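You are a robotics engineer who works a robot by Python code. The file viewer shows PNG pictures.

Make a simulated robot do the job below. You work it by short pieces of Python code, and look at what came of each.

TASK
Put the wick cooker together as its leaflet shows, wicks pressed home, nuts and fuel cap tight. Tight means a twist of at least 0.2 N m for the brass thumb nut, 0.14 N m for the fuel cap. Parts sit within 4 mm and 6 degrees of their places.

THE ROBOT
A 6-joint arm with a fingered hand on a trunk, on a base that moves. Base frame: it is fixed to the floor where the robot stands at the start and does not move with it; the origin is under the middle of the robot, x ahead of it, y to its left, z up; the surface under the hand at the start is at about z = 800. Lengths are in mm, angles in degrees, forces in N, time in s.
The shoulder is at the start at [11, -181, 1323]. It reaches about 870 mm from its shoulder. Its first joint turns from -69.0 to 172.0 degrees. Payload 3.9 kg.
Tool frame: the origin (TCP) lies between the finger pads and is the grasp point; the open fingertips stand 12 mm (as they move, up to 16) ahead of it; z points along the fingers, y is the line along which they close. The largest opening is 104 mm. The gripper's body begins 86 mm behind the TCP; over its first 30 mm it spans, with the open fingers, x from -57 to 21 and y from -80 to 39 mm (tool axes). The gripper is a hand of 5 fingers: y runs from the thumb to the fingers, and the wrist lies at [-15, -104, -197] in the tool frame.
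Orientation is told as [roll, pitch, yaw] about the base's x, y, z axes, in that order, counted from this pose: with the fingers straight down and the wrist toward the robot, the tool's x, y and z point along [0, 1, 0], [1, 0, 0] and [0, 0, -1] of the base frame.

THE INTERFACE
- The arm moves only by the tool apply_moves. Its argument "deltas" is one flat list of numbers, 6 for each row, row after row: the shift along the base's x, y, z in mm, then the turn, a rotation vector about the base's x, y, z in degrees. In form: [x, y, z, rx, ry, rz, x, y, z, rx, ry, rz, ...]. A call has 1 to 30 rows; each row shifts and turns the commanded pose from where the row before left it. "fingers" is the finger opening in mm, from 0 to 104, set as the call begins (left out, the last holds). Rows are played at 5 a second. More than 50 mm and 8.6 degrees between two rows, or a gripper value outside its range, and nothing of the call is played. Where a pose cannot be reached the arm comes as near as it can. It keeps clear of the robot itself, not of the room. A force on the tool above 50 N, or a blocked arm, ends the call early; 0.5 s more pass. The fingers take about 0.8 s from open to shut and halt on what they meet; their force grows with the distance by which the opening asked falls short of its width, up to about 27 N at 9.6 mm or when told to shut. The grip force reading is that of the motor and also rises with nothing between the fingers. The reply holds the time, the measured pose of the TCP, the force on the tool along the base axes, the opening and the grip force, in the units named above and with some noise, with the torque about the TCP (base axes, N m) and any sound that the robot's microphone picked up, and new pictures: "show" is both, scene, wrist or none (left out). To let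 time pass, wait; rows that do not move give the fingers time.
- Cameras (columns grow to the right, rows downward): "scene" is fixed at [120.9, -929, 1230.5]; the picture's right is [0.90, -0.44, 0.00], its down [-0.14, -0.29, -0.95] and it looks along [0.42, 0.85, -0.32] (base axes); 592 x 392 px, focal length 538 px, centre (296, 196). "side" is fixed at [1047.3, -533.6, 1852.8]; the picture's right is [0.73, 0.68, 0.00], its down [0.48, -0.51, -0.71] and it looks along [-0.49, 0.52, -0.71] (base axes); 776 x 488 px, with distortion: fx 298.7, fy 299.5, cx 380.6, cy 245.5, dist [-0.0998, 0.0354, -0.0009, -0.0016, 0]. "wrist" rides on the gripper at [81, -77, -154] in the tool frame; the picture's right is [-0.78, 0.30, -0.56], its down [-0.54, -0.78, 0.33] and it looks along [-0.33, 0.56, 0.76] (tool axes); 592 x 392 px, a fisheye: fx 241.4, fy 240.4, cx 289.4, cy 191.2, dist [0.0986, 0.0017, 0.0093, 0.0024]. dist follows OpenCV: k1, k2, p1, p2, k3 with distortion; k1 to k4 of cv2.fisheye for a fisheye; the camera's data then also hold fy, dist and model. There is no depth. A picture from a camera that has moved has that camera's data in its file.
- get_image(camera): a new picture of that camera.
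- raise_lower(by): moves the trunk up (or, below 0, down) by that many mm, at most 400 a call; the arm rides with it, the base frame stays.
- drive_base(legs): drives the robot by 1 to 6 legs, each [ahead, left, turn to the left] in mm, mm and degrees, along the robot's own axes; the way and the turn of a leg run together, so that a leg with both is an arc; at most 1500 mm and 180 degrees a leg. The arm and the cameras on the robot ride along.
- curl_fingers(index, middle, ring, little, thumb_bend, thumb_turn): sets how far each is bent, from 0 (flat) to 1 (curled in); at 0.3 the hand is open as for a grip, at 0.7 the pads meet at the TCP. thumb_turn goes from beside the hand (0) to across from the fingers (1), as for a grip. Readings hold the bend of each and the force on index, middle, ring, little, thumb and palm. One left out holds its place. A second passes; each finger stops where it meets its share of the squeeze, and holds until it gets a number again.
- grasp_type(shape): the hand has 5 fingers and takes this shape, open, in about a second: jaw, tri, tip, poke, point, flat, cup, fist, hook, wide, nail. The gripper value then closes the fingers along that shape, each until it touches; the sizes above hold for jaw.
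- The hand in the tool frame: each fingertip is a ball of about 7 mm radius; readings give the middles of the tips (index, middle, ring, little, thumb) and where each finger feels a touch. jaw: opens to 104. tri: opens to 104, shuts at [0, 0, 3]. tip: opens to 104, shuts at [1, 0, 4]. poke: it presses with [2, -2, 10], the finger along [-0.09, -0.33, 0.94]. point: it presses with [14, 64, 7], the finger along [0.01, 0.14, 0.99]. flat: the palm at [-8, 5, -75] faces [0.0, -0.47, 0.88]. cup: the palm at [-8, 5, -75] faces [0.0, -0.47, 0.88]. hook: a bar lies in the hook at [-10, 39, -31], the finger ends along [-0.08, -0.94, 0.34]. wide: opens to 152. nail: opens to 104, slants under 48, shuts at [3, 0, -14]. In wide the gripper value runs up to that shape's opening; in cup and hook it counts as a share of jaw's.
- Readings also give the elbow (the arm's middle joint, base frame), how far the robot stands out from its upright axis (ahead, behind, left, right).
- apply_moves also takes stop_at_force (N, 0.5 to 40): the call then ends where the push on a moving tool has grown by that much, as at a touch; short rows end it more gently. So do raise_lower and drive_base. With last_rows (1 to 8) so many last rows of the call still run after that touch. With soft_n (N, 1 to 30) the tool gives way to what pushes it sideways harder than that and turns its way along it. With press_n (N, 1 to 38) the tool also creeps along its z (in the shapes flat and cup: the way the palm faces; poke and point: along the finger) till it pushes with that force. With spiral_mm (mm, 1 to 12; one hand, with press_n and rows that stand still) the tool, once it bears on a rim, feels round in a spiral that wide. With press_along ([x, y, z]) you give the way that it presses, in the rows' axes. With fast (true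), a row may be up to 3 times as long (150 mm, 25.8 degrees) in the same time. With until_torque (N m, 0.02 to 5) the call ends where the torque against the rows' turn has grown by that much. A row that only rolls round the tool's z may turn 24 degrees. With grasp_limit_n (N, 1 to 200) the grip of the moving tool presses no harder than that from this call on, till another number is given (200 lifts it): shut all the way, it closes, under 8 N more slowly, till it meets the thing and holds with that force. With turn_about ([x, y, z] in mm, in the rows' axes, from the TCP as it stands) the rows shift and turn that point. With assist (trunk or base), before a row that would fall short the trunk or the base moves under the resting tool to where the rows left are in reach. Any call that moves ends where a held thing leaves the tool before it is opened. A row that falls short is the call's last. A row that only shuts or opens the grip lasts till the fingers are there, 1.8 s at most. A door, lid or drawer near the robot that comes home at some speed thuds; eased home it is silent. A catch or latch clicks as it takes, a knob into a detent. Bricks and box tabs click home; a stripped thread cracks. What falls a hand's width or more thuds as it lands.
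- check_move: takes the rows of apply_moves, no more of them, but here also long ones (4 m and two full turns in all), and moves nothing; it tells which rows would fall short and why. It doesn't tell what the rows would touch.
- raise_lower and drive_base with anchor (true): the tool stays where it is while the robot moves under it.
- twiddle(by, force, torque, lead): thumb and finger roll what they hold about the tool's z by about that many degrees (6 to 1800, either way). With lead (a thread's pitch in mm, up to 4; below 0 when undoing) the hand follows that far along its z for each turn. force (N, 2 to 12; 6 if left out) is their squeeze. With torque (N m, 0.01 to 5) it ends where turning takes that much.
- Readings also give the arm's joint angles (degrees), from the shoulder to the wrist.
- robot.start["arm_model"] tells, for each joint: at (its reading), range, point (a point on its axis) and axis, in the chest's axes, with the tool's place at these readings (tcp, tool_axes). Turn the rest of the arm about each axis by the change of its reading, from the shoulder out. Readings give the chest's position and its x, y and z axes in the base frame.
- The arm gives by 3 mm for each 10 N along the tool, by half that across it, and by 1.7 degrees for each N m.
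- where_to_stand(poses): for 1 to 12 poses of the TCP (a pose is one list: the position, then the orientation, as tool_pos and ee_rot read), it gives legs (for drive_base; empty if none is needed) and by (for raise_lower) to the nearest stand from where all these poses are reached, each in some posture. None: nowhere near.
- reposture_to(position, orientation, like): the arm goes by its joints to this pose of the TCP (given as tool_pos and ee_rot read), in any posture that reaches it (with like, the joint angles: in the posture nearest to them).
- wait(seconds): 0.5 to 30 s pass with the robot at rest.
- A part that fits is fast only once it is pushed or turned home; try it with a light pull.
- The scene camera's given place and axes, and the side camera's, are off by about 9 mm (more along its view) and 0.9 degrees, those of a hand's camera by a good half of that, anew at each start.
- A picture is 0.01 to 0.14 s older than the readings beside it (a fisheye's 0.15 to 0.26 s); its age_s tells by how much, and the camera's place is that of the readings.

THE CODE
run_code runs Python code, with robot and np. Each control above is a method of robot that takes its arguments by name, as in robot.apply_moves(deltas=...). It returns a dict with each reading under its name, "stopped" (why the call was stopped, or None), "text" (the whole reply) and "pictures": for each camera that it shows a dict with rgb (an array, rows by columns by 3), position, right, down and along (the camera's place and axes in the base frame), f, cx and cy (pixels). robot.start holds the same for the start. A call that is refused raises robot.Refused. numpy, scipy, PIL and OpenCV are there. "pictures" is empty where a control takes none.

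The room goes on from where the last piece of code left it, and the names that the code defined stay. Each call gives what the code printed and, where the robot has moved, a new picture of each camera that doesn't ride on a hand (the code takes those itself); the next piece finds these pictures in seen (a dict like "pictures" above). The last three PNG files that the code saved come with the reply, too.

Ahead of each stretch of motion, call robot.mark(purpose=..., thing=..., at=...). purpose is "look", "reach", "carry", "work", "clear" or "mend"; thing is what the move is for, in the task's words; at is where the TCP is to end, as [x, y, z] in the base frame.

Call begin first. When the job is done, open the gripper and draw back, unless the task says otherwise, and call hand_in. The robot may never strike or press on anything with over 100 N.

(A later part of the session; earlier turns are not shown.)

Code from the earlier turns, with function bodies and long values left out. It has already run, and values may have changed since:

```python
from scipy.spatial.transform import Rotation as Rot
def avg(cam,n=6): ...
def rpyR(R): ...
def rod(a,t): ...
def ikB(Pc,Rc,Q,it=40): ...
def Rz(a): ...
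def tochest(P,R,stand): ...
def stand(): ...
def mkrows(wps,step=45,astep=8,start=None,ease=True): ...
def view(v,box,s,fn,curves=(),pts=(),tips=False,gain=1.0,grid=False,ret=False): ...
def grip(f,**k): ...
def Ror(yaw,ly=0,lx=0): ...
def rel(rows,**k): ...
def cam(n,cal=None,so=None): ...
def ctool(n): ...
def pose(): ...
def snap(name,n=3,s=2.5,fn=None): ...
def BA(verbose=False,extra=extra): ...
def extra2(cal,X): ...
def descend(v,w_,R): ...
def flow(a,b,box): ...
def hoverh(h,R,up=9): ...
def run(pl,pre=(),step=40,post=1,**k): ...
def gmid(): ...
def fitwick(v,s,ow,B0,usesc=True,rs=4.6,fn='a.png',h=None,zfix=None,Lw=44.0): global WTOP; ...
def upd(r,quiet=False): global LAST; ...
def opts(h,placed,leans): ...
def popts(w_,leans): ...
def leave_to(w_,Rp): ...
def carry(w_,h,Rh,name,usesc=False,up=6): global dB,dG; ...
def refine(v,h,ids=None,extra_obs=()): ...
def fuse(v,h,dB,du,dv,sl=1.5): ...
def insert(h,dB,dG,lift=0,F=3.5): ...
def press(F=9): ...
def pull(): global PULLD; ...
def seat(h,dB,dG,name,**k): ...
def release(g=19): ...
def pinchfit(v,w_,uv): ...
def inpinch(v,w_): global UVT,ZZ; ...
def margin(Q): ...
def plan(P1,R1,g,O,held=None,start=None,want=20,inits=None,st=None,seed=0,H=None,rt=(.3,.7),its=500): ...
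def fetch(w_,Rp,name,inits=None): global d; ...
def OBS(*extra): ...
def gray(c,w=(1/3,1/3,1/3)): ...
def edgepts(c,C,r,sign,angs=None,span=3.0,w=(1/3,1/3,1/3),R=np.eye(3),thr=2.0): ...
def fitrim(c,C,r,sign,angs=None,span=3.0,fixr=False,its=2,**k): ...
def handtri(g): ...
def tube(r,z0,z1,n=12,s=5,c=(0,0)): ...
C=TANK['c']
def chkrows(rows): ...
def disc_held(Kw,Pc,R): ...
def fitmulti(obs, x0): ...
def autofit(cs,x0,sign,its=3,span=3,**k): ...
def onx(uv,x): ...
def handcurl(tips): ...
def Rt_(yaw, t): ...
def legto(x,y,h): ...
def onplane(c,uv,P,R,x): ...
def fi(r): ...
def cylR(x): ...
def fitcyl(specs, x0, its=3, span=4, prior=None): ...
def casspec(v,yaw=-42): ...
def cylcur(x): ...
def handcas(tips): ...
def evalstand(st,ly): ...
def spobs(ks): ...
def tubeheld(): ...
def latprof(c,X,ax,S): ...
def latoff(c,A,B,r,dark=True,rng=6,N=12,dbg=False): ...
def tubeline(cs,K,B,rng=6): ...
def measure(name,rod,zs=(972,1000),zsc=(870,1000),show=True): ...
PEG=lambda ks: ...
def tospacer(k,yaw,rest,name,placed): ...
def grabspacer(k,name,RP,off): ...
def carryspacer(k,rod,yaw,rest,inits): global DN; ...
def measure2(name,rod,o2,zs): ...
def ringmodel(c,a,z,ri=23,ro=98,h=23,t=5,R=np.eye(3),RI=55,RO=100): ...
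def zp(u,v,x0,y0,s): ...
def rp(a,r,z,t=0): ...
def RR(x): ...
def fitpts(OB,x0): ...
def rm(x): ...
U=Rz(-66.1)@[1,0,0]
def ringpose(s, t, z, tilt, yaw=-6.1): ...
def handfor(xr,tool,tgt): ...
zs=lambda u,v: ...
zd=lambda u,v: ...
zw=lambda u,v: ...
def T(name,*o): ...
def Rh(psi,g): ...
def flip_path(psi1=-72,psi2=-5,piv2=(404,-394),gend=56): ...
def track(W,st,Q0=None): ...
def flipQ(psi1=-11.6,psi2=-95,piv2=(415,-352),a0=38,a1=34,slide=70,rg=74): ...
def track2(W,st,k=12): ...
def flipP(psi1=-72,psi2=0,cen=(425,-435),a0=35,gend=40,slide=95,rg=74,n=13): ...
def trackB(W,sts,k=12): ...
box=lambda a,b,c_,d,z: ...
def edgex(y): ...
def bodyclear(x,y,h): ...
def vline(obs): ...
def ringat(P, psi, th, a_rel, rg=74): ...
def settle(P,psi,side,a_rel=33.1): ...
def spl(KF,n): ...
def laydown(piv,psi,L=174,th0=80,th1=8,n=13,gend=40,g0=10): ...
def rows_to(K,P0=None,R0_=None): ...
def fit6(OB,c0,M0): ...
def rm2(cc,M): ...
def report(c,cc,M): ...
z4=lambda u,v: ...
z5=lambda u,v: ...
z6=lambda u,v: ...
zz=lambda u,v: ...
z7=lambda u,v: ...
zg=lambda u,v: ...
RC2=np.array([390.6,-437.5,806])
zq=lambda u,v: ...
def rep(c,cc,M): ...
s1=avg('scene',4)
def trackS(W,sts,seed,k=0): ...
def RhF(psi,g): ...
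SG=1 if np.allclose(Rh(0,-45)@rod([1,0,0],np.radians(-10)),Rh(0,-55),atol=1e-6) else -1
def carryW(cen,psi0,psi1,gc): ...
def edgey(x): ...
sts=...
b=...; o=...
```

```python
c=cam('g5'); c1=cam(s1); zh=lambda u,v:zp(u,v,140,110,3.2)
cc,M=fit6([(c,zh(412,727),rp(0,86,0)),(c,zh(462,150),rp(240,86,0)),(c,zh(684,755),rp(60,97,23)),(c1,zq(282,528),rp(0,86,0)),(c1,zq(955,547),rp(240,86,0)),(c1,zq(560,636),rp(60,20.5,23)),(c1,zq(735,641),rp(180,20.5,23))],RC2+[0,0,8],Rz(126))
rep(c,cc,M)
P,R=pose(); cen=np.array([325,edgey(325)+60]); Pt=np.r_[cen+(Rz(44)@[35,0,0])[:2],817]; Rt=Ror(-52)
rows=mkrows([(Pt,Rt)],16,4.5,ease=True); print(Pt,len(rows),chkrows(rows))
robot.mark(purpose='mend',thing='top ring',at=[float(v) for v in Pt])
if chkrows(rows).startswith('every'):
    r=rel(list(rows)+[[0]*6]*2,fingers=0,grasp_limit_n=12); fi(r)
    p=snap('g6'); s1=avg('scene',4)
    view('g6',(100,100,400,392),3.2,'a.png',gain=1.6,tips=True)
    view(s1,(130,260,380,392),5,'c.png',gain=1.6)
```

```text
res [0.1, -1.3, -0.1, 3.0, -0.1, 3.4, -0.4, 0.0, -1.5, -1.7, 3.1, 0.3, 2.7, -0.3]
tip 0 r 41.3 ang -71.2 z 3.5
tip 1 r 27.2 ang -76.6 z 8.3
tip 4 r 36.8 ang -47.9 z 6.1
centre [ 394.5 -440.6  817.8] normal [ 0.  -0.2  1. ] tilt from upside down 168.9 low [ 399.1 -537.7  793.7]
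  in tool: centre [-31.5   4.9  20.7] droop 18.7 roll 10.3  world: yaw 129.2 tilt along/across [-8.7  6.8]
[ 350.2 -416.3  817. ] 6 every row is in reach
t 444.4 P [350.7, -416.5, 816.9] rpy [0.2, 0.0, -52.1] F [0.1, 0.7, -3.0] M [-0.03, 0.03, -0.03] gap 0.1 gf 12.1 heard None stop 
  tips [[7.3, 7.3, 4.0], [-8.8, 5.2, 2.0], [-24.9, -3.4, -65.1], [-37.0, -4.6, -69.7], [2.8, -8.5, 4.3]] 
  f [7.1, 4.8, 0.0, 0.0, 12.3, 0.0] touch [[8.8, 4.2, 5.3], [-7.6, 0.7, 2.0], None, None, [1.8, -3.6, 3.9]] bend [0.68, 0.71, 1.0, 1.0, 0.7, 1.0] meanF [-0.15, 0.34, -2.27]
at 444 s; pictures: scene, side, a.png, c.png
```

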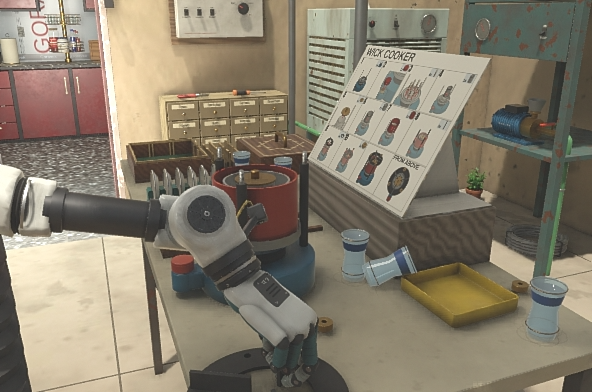

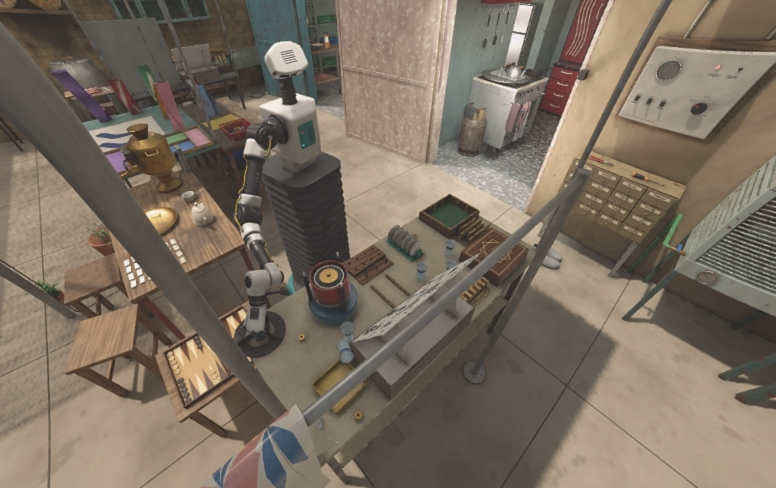

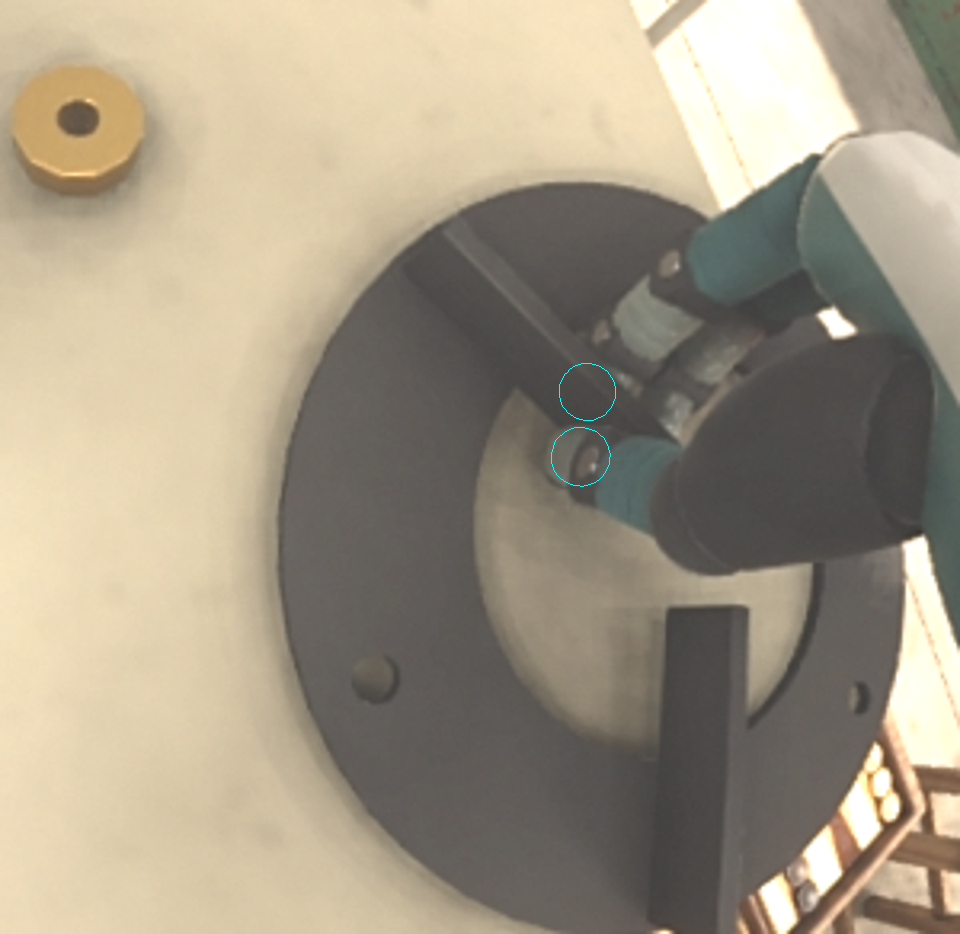

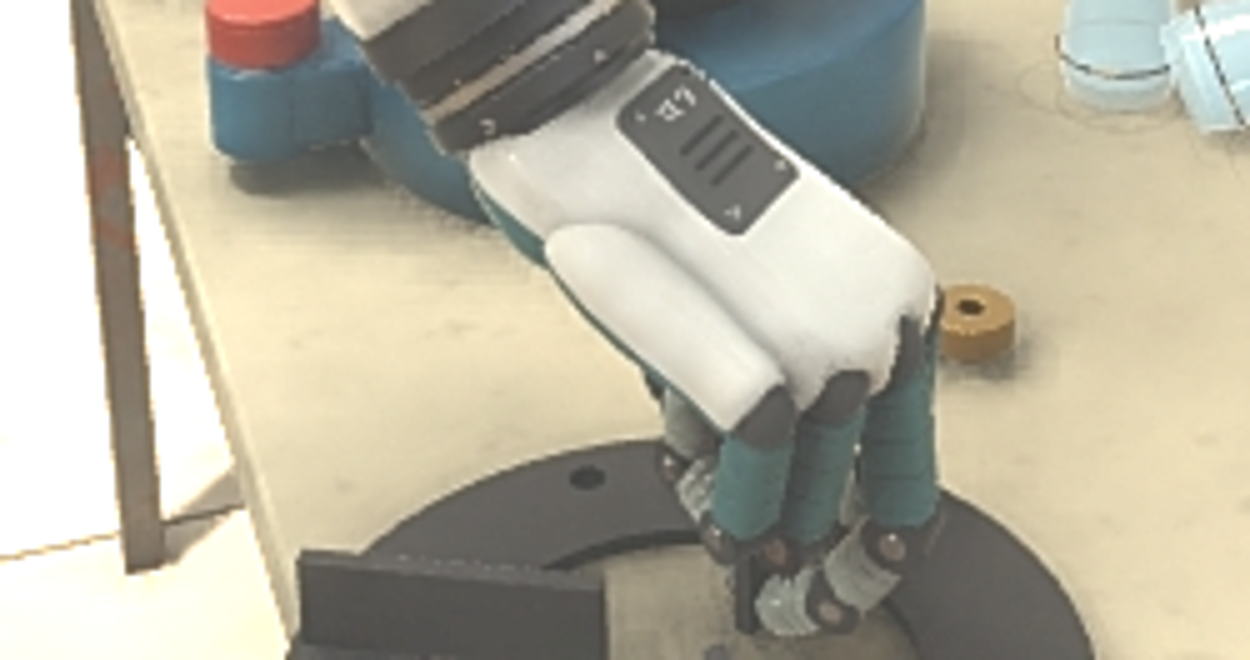

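```python
c=cam('g6'); c1=cam(s1); zh=lambda u,v:zp(u,v,100,100,3.2); zq=lambda u,v:zp(u,v,130,260,5)
cc,M=fit6([(c,zh(375,679),rp(0,86,0)),(c,zh(859,698),rp(120,86,0)),(c,zh(451,222),rp(300,96,23)),(c,zh(739,607),rp(60,20.5,23)),(c,zh(667,608),rp(60,20.5,0,-2.5)),(c1,zq(587,477),rp(0,86,0)),(c1,zq(298,555),rp(60,96.5,23)),(c1,zq(604,580),rp(60,20.5,23))],np.r_[cen,807],Rz(100))
rep(c,cc,M); az=np.degrees(np.arctan2(M[1,0],M[0,0])); print('supports',[(az+a+180)%360-180 for a in (60,180,300)],'inside right edge',cc[1]-edgey(cc[0]),'front',cc[0]-edgex(cc[1]))
view('g6',(100,100,400,392),3.2,'a.png',curves=rm2(cc,M)+[np.array([[x,edgey(x),801] for x in range(237,600,10)])],gain=1.6,tips=True)
```

```text
res [0.6, -0.3, 0.1, -0.4, 0.1, 1.9, -0.8, 0.7, -0.0, -0.2, 0.8, -1.0, 0.7, -0.0, -0.4, -0.4]
tip 0 r 45.0 ang -69.2 z 4.3
tip 1 r 29.7 ang -77.7 z 6.4
tip 4 r 37.0 ang -48.9 z 4.5
centre [ 318.4 -428.5  807.6] normal [-0.  0.  1.] tilt from upside down 178.2 low [ 237.4 -370.2  799.5]
  in tool: centre [-34.1 -10.    9. ] droop 0.2 roll -1.8  world: yaw 84.2 tilt along/across [ 0.2 -1.8]
supports [np.float64(144.18826152330234), np.float64(-95.81173847669766), np.float64(24.188261523302344)] inside right edge 71.46877507499181 front 74.27915786228337
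at 444 s; pictures: a.png
```

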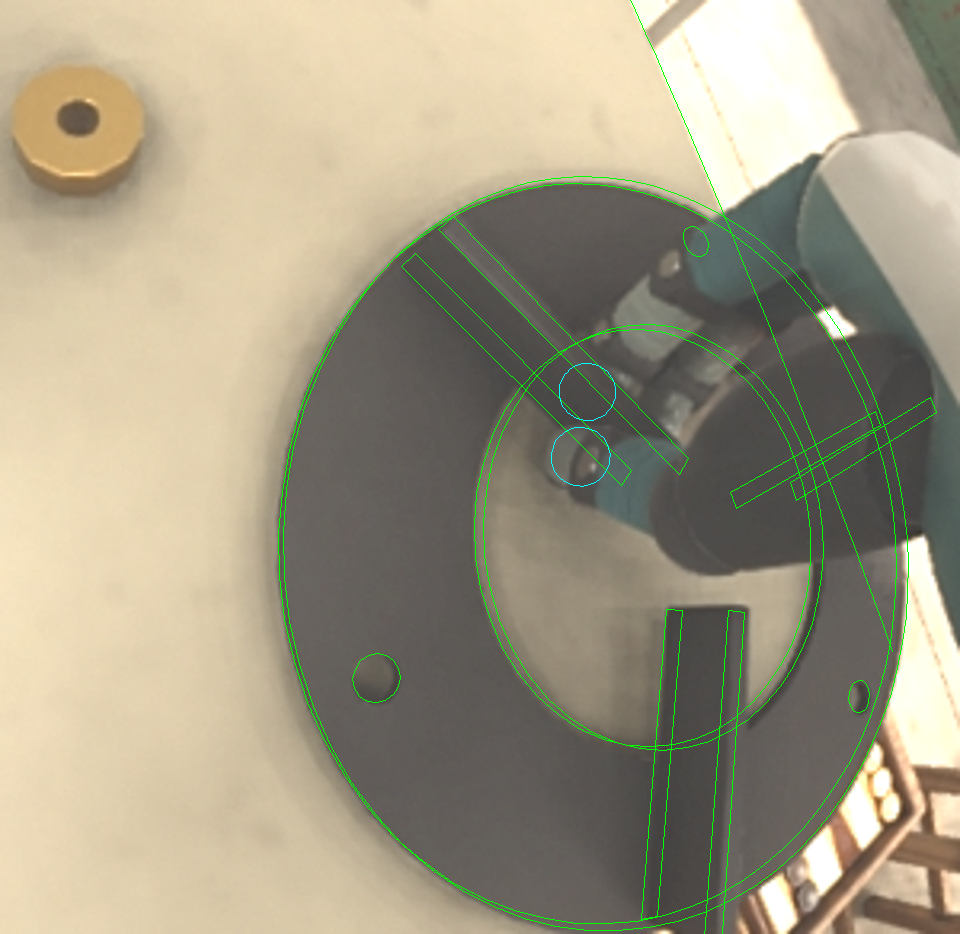

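```python
r=rel([[0,0,-2],[0,0,0],[0,0,0],[0,0,8],[0,0,16],[0,0,12]],fingers=26)
p=snap('g7'); c=cam('g7')
PSI=-96; up=Rz(PSI)@[1,0,0]
PL0=np.r_[np.array([318.4,-428.5])+up[:2]*56.5,802]
robot.mark(purpose='reach',thing='top ring',at=[float(v) for v in PL0])
P,R=pose(); Ph=PL0+[0,0,68]
rows=mkrows([(P*.5+Ph*.5+[0,0,12],Rh(-74,-8)),(Ph,Rh(PSI,-16))],30,7.5,ease=True); print(len(rows),chkrows(rows))
if chkrows(rows).startswith('every'):
    r=rel(list(rows)+[[0]*6]*2,fingers=104); fi(r); print(r['joint angles'])
    p=snap('h1')
    view('h1',(60,130,400,392),3.2,'a.png',curves=rm2(np.array([318.4,-428.5,806]),Rz(84.2)),gain=1.6,tips=True)
```

```text
t 446.2 P [350.8, -415.5, 850.7] rpy [0.3, 0.1, -52.0] F [0.3, 0.3, 0.8] M [0.01, 0.02, -0.03] gap 28.1 gf 0.1 heard None stop 
8 every row is in reach
t 449.0 P [313.2, -486.1, 868.4] rpy [0.0, 15.9, -96.1] F [0.4, -0.2, 0.5] M [-0.03, 0.0, -0.01] gap 96.4 gf 0.1 heard None stop 
  tips [[8.6, 58.7, 2.9], [-9.2, 58.5, 3.6], [-25.2, -6.5, -55.3], [-36.5, -8.2, -61.6], [0.2, -60.1, 1.1]] 
  f [0.0, 0.0, 0.0, 0.0, 0.0, 0.0] touch None bend [0.3, 0.3, 0.95, 0.96, 0.34, 0.97] meanF [-0.28, 0.1, -0.03]
[32.5, 44.5, 0.0, 37.5, 16.5, -73.5, 71.4]
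at 450 s; pictures: scene, side, a.png
```

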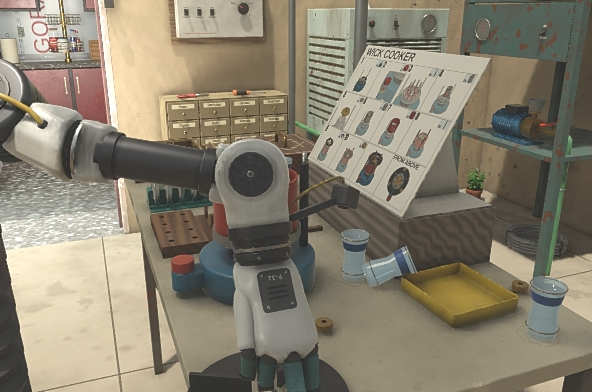

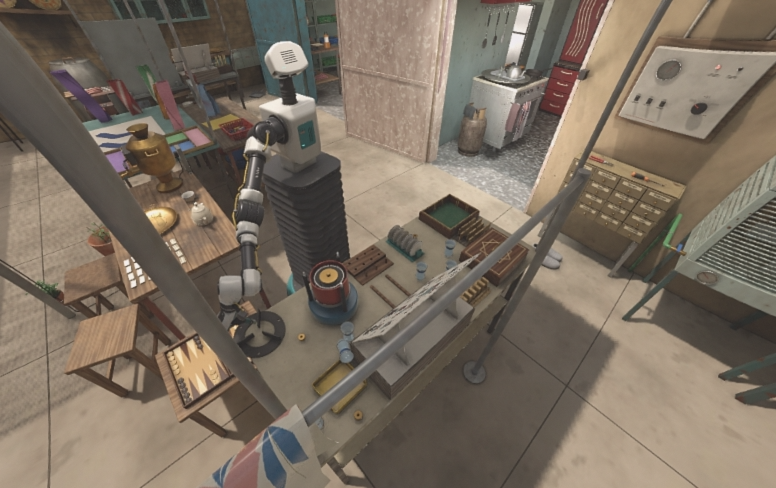

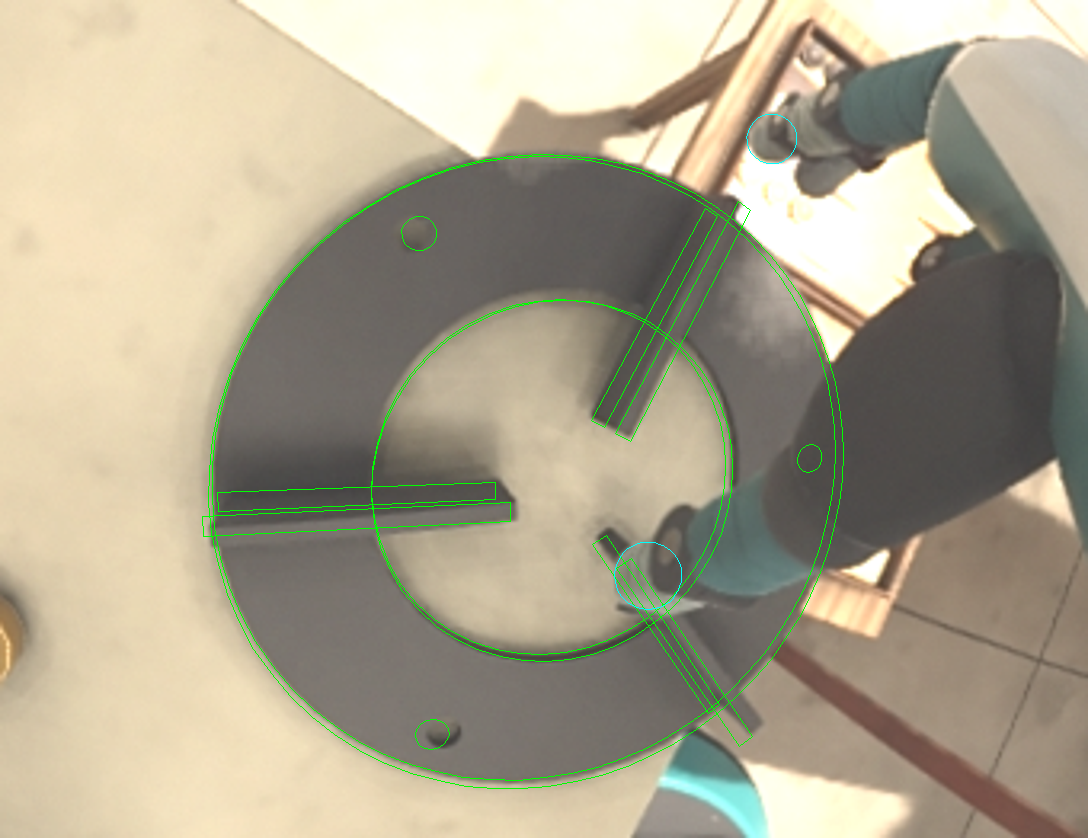

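```python
c=cam('h1'); zh=lambda u,v:zp(u,v,60,130,3.2)
view('h1',(170,170,310,290),8,'a.png',gain=2.0)
view('h1',(110,260,310,380),6,'b.png',gain=2.0)
Cc,rr=fitrim(c,np.array([318.4,-428.5,806]),100,1,angs=np.r_[np.arange(-50,130,4),np.arange(-90,-60,3)],span=4,thr=2)
Ci,ri_=fitrim(c,np.array([318.4,-428.5,806]),57,-1,angs=np.r_[np.arange(-60,15,4),np.arange(35,110,4)],span=5,thr=1.5)
```

```text
rim [ 318.6 -430.1  806. ] r 99.60 n 54 mad 0.09
rim [ 320.  -430.8  806. ] r 56.37 n 35 mad 0.08
at 450 s; pictures: a.png, b.png
```

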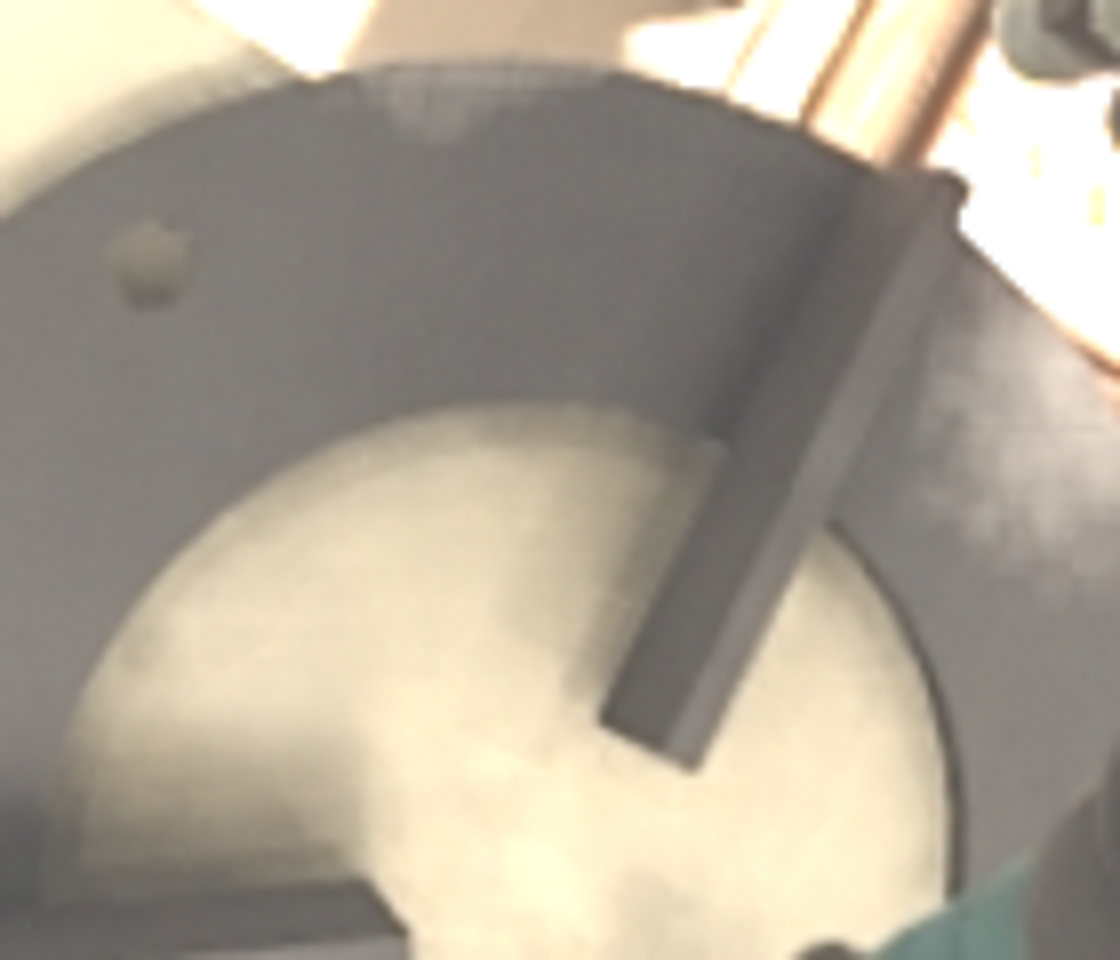

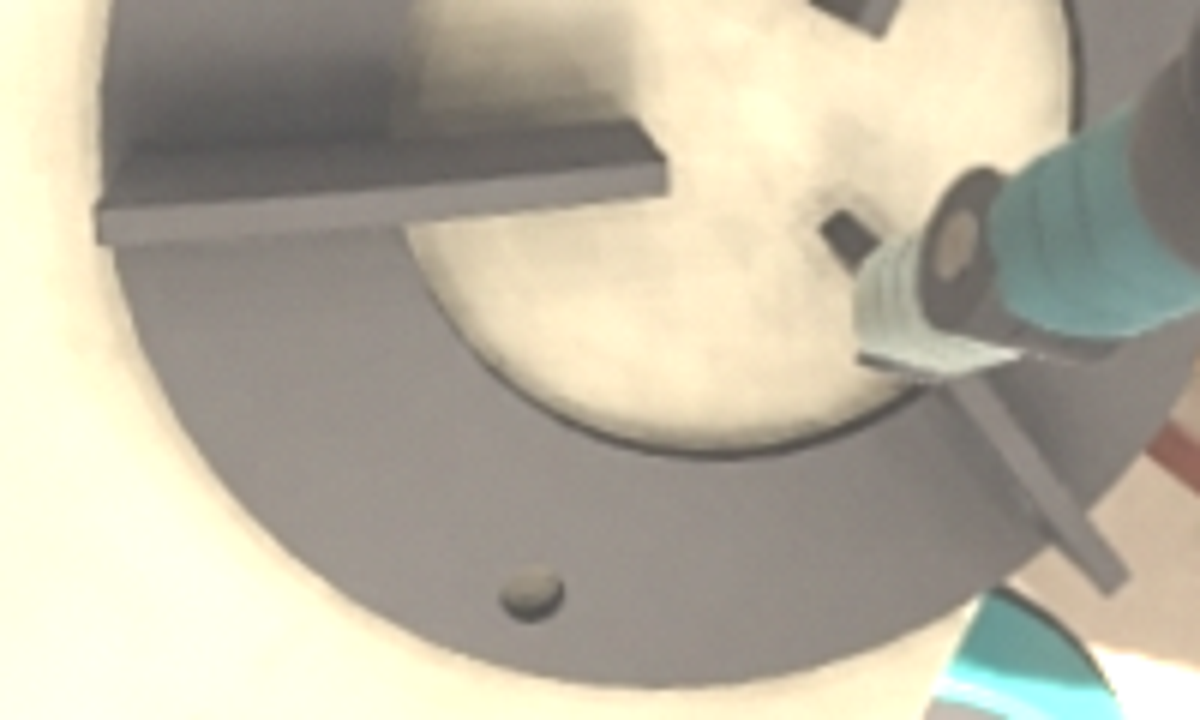

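```python
za=lambda u,v:zp(u,v,170,170,8); zb=lambda u,v:zp(u,v,110,260,6)
cc,M=fit6([(c,za(152,266),rp(240,86,0)),(c,za(684,766),rp(180,20.3,23)),(c,za(600,720),rp(180,20.3,0,2.5)),(c,za(953,182),rp(180,96.5,23)),(c,zb(533,595),rp(0,86,0)),(c,zb(667,175),rp(300,20.3,23)),(c,zb(98,225),rp(300,96.5,23)),(c,zb(830,220),rp(60,20.3,0)),(c,zb(1121,586),rp(60,96.5,23))],np.array([319,-430,806.]),Rz(85.5))
az=np.degrees(np.arctan2(M[1,0],M[0,0])); print(cc.round(1),M[:,2].round(3),az); PSI=az-180; up=Rz(PSI)@[1,0,0]
Pc,Rc=c['tool']; print(Pc,pose()[0])
PL0=np.r_[cc[:2]+up[:2]*57,cc[2]-4]; print(PL0,PSI)
if abs(cc[2]-806)<3 and abs(PSI+95)<4:
    d=PL0-Pc; rv=Rot.from_matrix(Rh(PSI,-16)@Rc.T).as_rotvec(degrees=True)
    r=rel([np.r_[d[0],d[1],-6,rv],[0]*6])
    r=upd(robot.raise_lower(by=float(PL0[2]-pose()[0][2]),stop_at_force=3)); fi(r); print(stand())
    p=snap('h2')
    view('h2',(60,130,400,392),3.2,'a.png',curves=rm2(cc,M),gain=1.6,tips=True)
```

```text
res [0.1, 0.3, -1.1, -0.2, -0.4, 0.5, 0.8, -0.6, 0.3, 0.4, 0.2, 0.0, 0.0, -0.1, 0.2, -0.2, -0.5, -0.1]
[ 318.  -429.9  805.7] [ 0. -0.  1.] 86.31115852658948
[ 314.  -484.2  867.2] [ 313.2 -486.1  868.4]
[ 314.4 -486.8  801.7] -93.68884147341052
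t 452.3 P [314.9, -486.9, 862.4] rpy [-0.2, 16.1, -94.1] F [-0.3, -0.5, 0.4] M [0.0, 0.01, 0.02] gap 96.4 gf 0.0 heard None stop 
t 456.9 P [313.3, -487.9, 802.2] rpy [-0.1, 15.9, -94.1] F [-0.1, -0.9, 0.0] M [0.02, 0.02, 0.02] gap 96.4 gf 0.2 heard None stop 
  tips [[8.6, 58.7, 2.9], [-9.2, 58.5, 3.6], [-25.2, -6.5, -55.3], [-36.5, -8.2, -61.6], [0.2, -60.1, 1.1]] 
  f [0.0, 0.0, 0.2, 0.0, 0.1, 0.1] touch None bend [0.3, 0.3, 0.95, 0.96, 0.34, 0.97] meanF None
(-119.3, 174.1, 5.1, -62.0)
at 458 s; pictures: scene, side, a.png
```

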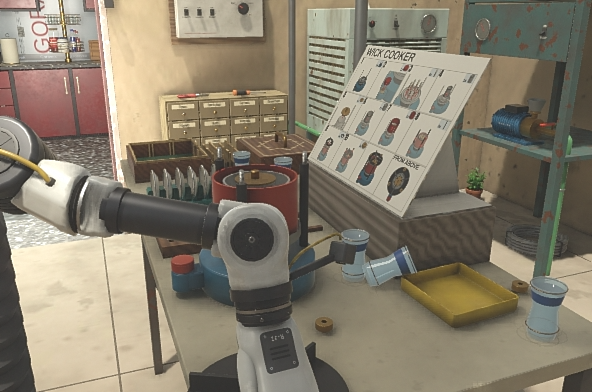

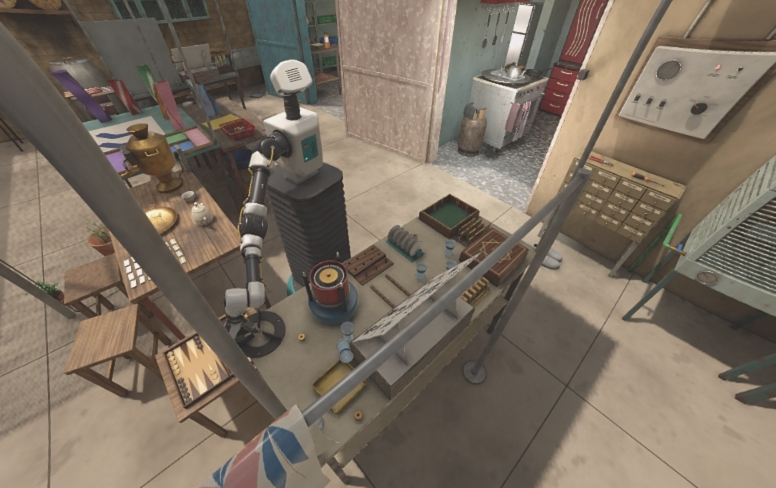

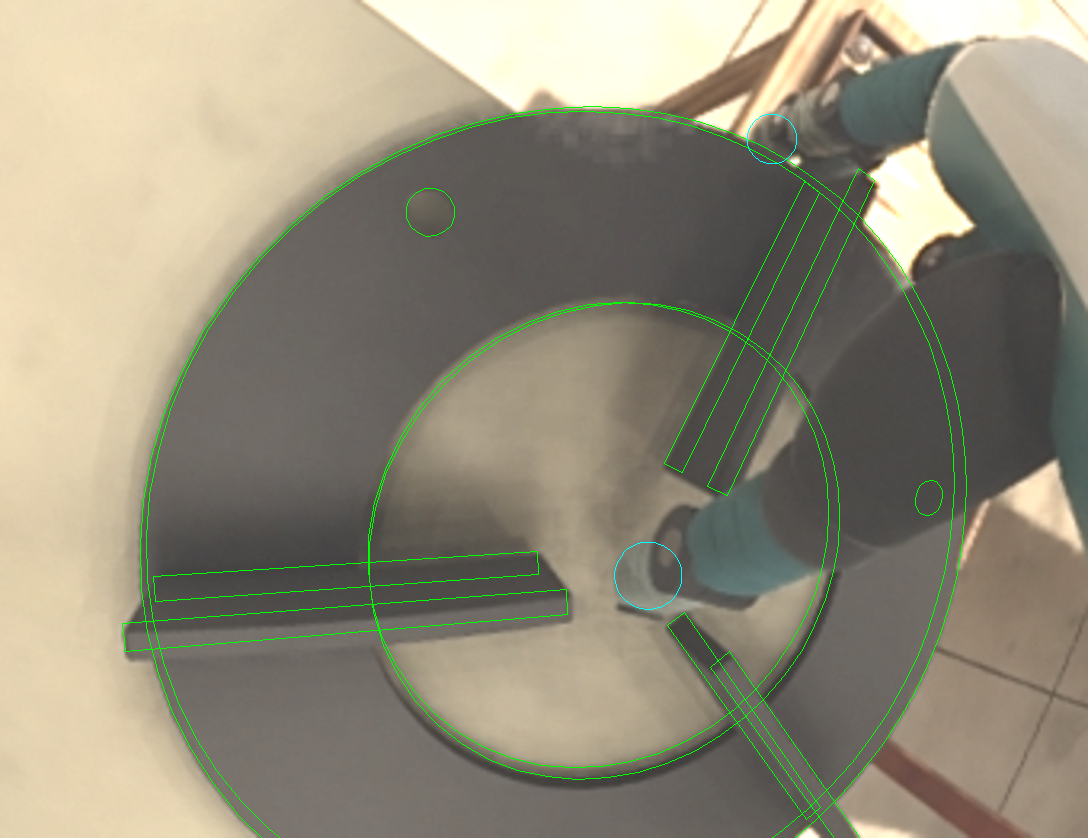

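```python
P,R=cam('h2')['tool']; print((R.T@(cc-P)).round(1))
r=grip(0,grasp_limit_n=20); fi(r)
p=snap('h3')
view('h3',(60,130,400,392),3.2,'a.png',curves=rm2(cc,M),gain=1.6,tips=True)
```

```text
[  0.6 -55.3  12.2]
t 460.9 P [313.5, -487.9, 802.2] rpy [-0.1, 16.1, -94.1] F [0.0, 0.0, -0.3] M [0.0, 0.02, -0.03] gap 79.9 gf 0.0 heard None stop 
  tips [[9.0, 45.1, 4.6], [-9.0, 41.1, 4.2], [-25.2, -6.5, -55.3], [-36.5, -8.2, -61.6], [0.1, -52.8, 3.1]] 
  f [0.4, 0.1, 0.0, 0.2, 0.3, 0.0] touch None bend [0.41, 0.44, 0.95, 0.96, 0.36, 0.98] meanF [0.3, 0.04, 0.04]
at 461 s; pictures: scene, side, a.png
```

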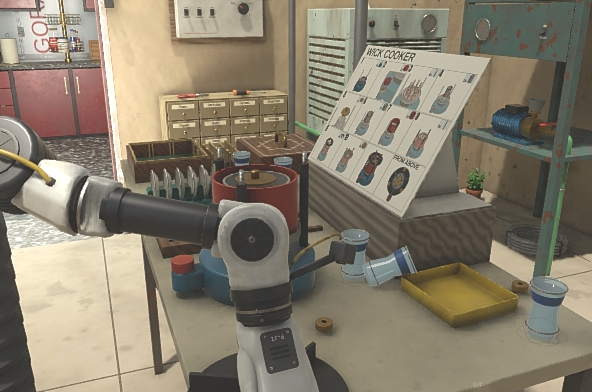

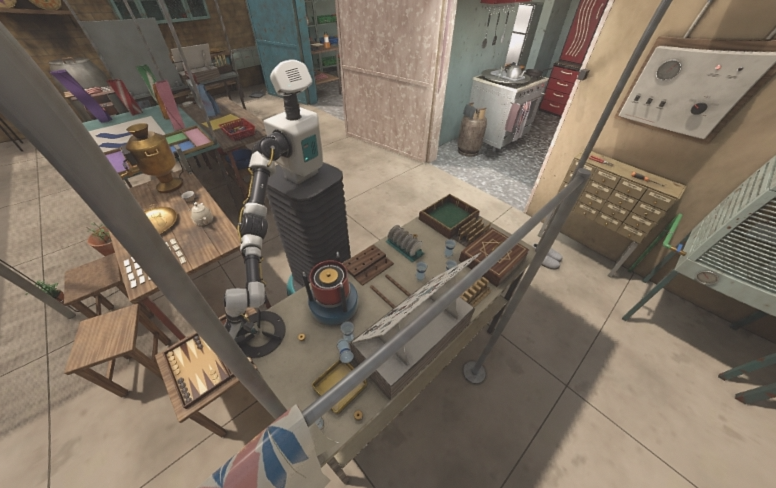

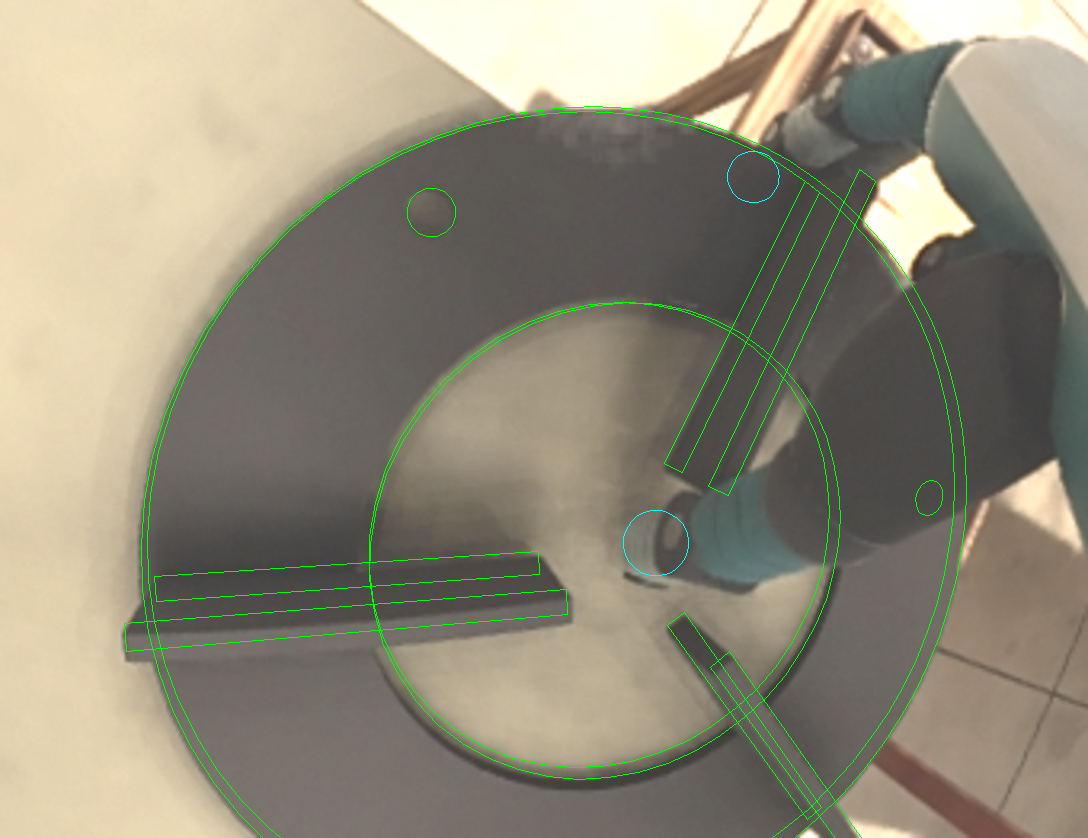

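```python
print(r['text'][-300:])
r=upd(robot.wait(seconds=1.0)); fi(r)
```

```text
urn about the tool's z of: [0.0, -70.0]
trunk travel left (down, up): [-364.0, 93.0]
robot x, y, heading: [-119.3, 174.1, 5.1]
stands out: [445.0, 303.0, 284.0, 776.0]
chest position: [-141.5, 168.9, 1261.0]
chest axes: [[0.9958, 0.0884, -0.025], [-0.0883, 0.9961, 0.0044], [0.0253, -0.0022, 0.9997]]
t 461.9 P [313.5, -487.4, 802.4] rpy [0.0, 16.2, -94.1] F [-0.2, 0.3, 1.3] M [0.16, -0.02, -0.03] gap 72.5 gf 20.0 heard None stop 
  tips [[8.6, 42.0, 4.0], [-9.1, 32.6, 3.1], [-24.9, -6.3, -59.2], [-35.5, -8.2, -65.2], [-0.4, -46.2, 4.0]] 
  f [11.9, 10.0, 0.1, 0.0, 22.7, 0.0] touch [[9.2, 42.3, -10.3], [-8.3, 41.3, -10.0], None, None, [0.7, -42.5, -16.7]] bend [0.43, 0.5, 0.97, 0.99, 0.38, 0.99] meanF [0.31, -0.3, 0.25]
at 462 s; pictures: scene, side
```

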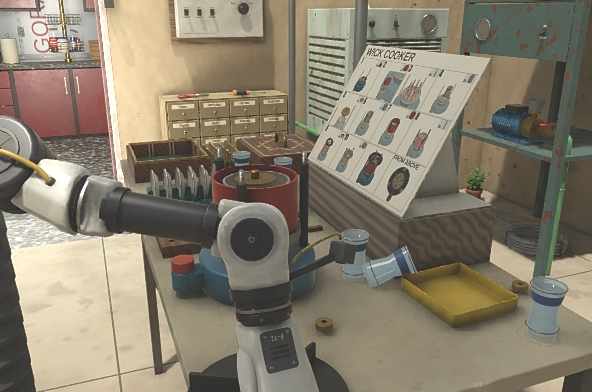

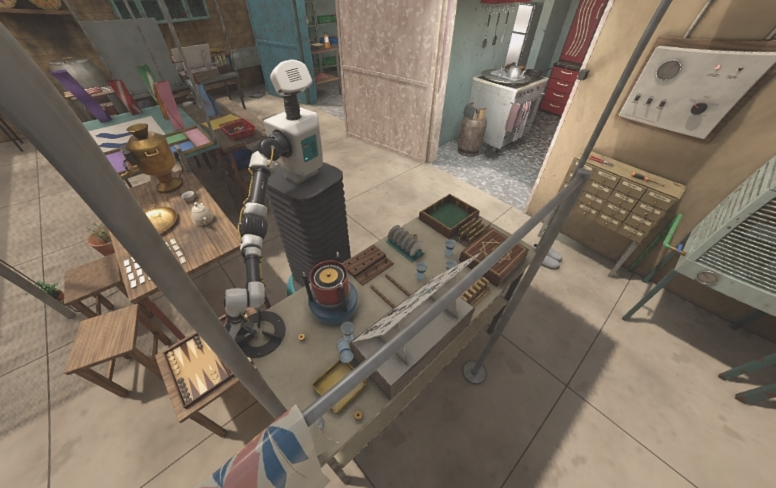

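```python
robot.mark(purpose='carry',thing='top ring',at=[float(v) for v in np.r_[C[:2]+U[:2]*57,1007]])
r=rel([[0,0,3],[0,0,5],[0,0,4],[0,0,0],[0,0,0]]); fi(r); p=snap('h4')
for i in range(2):
    r=upd(robot.wait(seconds=3)); fi(r)
p=snap('h5')
a=view('h4',(60,130,400,392),3.2,None,curves=rm2(cc+[0,0,12],M),gain=1.6,tips=True,ret=True); a.save('a.png')
view('h5',(60,130,400,392),3.2,'b.png',curves=rm2(cc+[0,0,12],M),gain=1.6,tips=True)
```

```text
t 463.2 P [313.1, -488.5, 812.7] rpy [-0.1, 15.8, -94.2] F [0.3, -0.8, -4.1] M [-0.23, 0.01, 0.0] gap 70.5 gf 20.2 heard None stop 
  tips [[9.1, 41.1, 3.5], [-8.6, 31.5, 3.3], [-25.0, -4.8, -64.7], [-37.0, -4.7, -71.5], [1.1, -45.4, 3.9]] 
  f [12.1, 10.4, 0.0, 0.0, 20.7, 0.0] touch [[9.6, 41.4, -10.5], [-8.1, 41.2, -10.0], None, None, [1.3, -42.3, -15.0]] bend [0.44, 0.51, 1.0, 1.0, 0.39, 0.99] meanF [-0.03, 0.42, -3.82]
t 466.2 P [313.0, -488.4, 812.6] rpy [-0.1, 15.8, -94.2] F [0.5, 0.6, -3.6] M [-0.22, -0.02, 0.0] gap 70.5 gf 19.8 heard None stop 
  tips [[9.1, 41.1, 3.5], [-8.7, 33.4, 3.6], [-24.1, -4.2, -65.4], [-37.0, -4.7, -71.5], [0.2, -44.9, 4.1]] 
  f [12.1, 9.9, 0.0, 0.0, 20.3, 0.0] touch [[9.4, 42.3, -10.9], [-8.0, 40.8, -10.2], None, None, [1.3, -42.2, -14.3]] bend [0.44, 0.5, 1.0, 1.0, 0.39, 0.99] meanF [-0.03, -0.04, -3.75]
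t 469.2 P [313.0, -488.4, 812.6] rpy [-0.1, 15.8, -94.2] F [-0.2, 1.0, -3.7] M [-0.21, 0.02, 0.01] gap 70.4 gf 19.8 heard None stop 
  tips [[9.1, 41.1, 3.5], [-8.7, 33.4, 3.6], [-24.1, -4.2, -65.4], [-37.0, -4.7, -71.5], [0.2, -44.9, 4.1]] 
  f [12.3, 10.0, 0.0, 0.0, 20.5, 0.1] touch [[8.8, 42.5, -9.9], [-7.8, 40.6, -9.6], None, None, [1.2, -42.1, -14.5]] bend [0.44, 0.5, 1.0, 1.0, 0.39, 0.99] meanF [0.04, 0.09, -3.72]
at 469 s; pictures: scene, side, a.png, b.png
```

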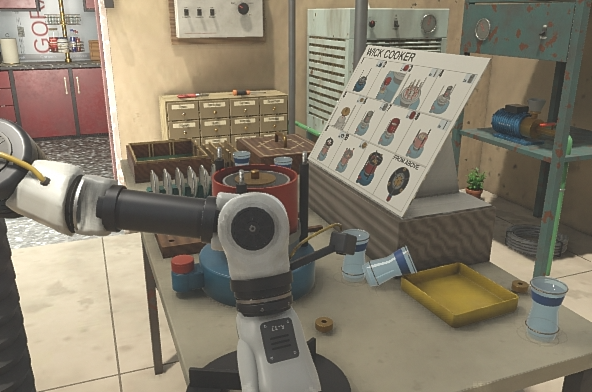

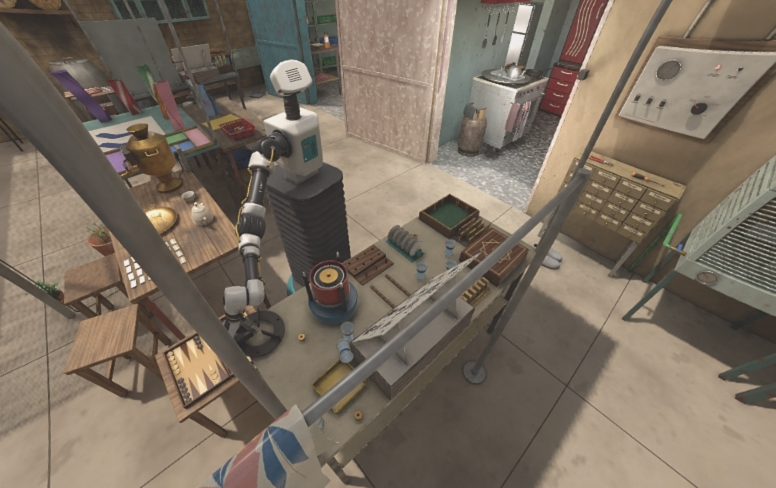

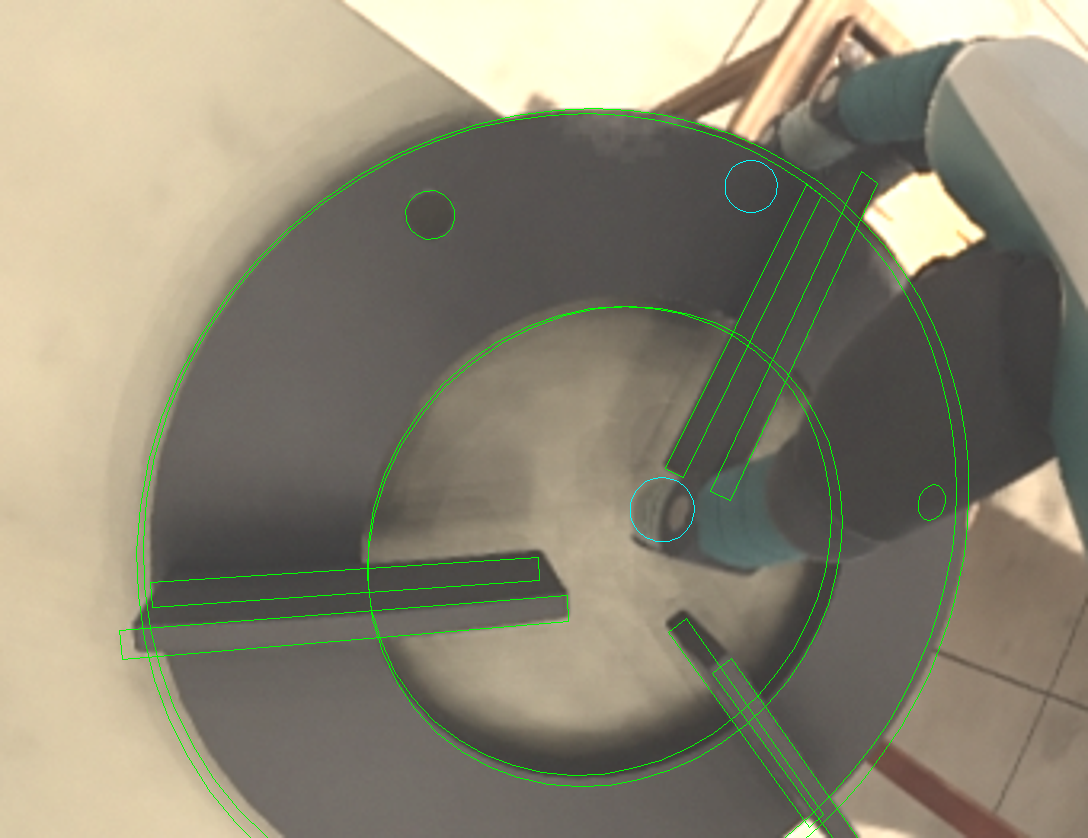

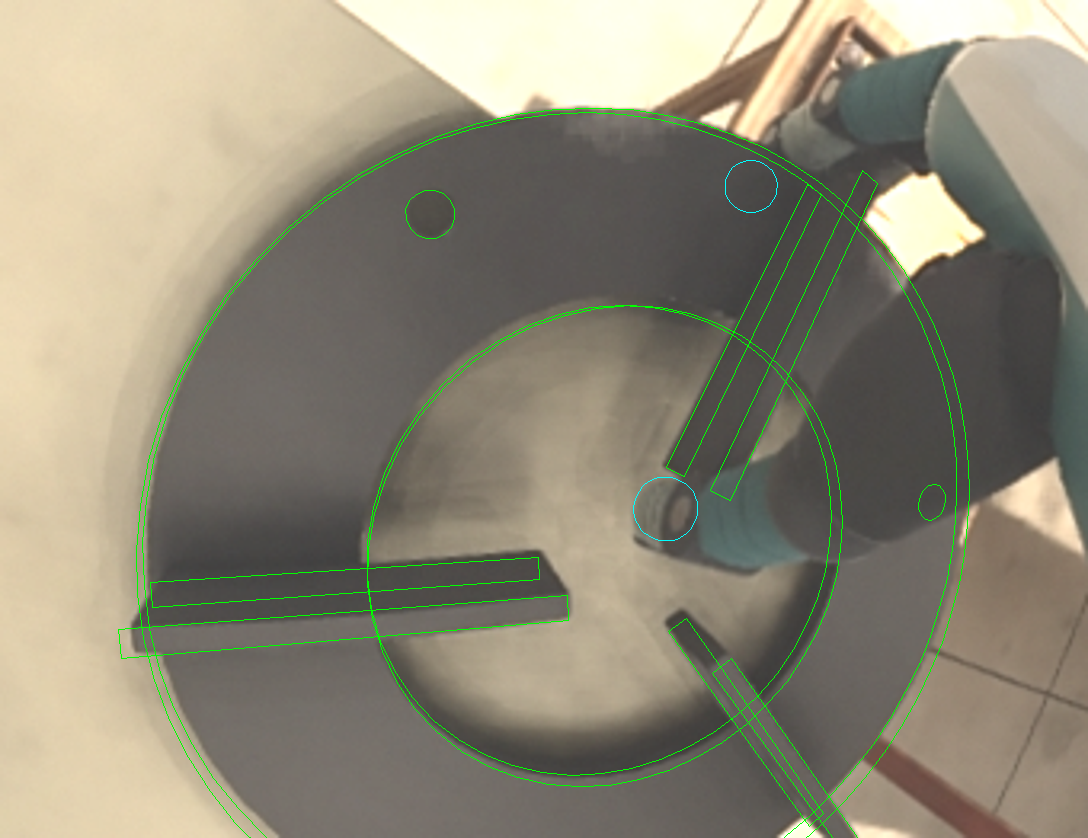

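```python
Pp=np.r_[C[:2]+U[:2]*56,1007]; Rp=Rh(-66.1,-16); st0=stand()
sts=[(x,y,h,st0[3]) for x in (-140,-110,-80,-50,-20,10) for y in (280,320,360,400,440,480) for h in (-5,5,15)]
o=trackB([(Pp+[0,0,38],Rp),(Pp,Rp)],sts,k=0); sc=o[:,:,7].min(0)
for i in np.argsort(-sc)[:14]:
    s_=sts[i]; Pc,Rc=tochest(Pp+[0,0,38],Rp,s_); H=Rz(st0[2]); Pw=H@Pc+np.array([st0[0],st0[1],1323+st0[3]])+H@[-31,0,0]
    print(s_[:3],int(sc[i]),'lifted TCP here',Pw.round(0),'yaw %.0f'%rpyR(H@Rc)[2],np.round(o[0,i,:7]).astype(int))
```

```text
(-110, 400, 5) 26 lifted TCP here [ 442. -417. 1045.] yaw -66 [ 71  38   0  29  -1 -87  36]
(-80, 400, -5) 25 lifted TCP here [ 506. -316. 1045.] yaw -56 [ 74  27   0  28  -5 -87  36]
(-80, 440, 5) 25 lifted TCP here [ 412. -457. 1045.] yaw -66 [ 71  42   0  28   2 -85  32]
(-50, 440, -5) 23 lifted TCP here [ 484. -360. 1045.] yaw -56 [ 74  32   0  27  -2 -85  32]
(-140, 360, 5) 22 lifted TCP here [ 472. -377. 1045.] yaw -66 [ 74  33   0  26  -5 -86  40]
(-140, 400, 15) 22 lifted TCP here [ 360. -511. 1045.] yaw -76 [ 70  48   0  25   2 -85  37]
(10, 480, -5) 22 lifted TCP here [ 432. -410. 1045.] yaw -56 [ 63  40   0  43   8 -92  29]
(-140, 280, -5) 22 lifted TCP here [ 544. -187. 1045.] yaw -56 [ 71  15   0  36 -11 -93  46]
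(-110, 360, -5) 21 lifted TCP here [ 529. -271. 1045.] yaw -56 [ 76  22   0  25  -8 -86  40]
(-20, 440, -5) 19 lifted TCP here [ 454. -366. 1045.] yaw -56 [ 62  36   0  47   5 -95  33]
(-20, 480, 5) 19 lifted TCP here [ 352. -497. 1045.] yaw -66 [ 56  52   0  45  17 -92  32]
(-50, 440, 5) 19 lifted TCP here [ 382. -457. 1045.] yaw -66 [ 56  48   0  49  14 -95  36]
(-110, 320, -5) 19 lifted TCP here [ 522. -232. 1045.] yaw -56 [ 67  20   0  43  -7 -96  42]
(-110, 440, 15) 18 lifted TCP here [ 324. -545. 1045.] yaw -76 [ 72  53   0  21   4 -82  32]
at 469 s; pictures: none, as the robot has not moved
```

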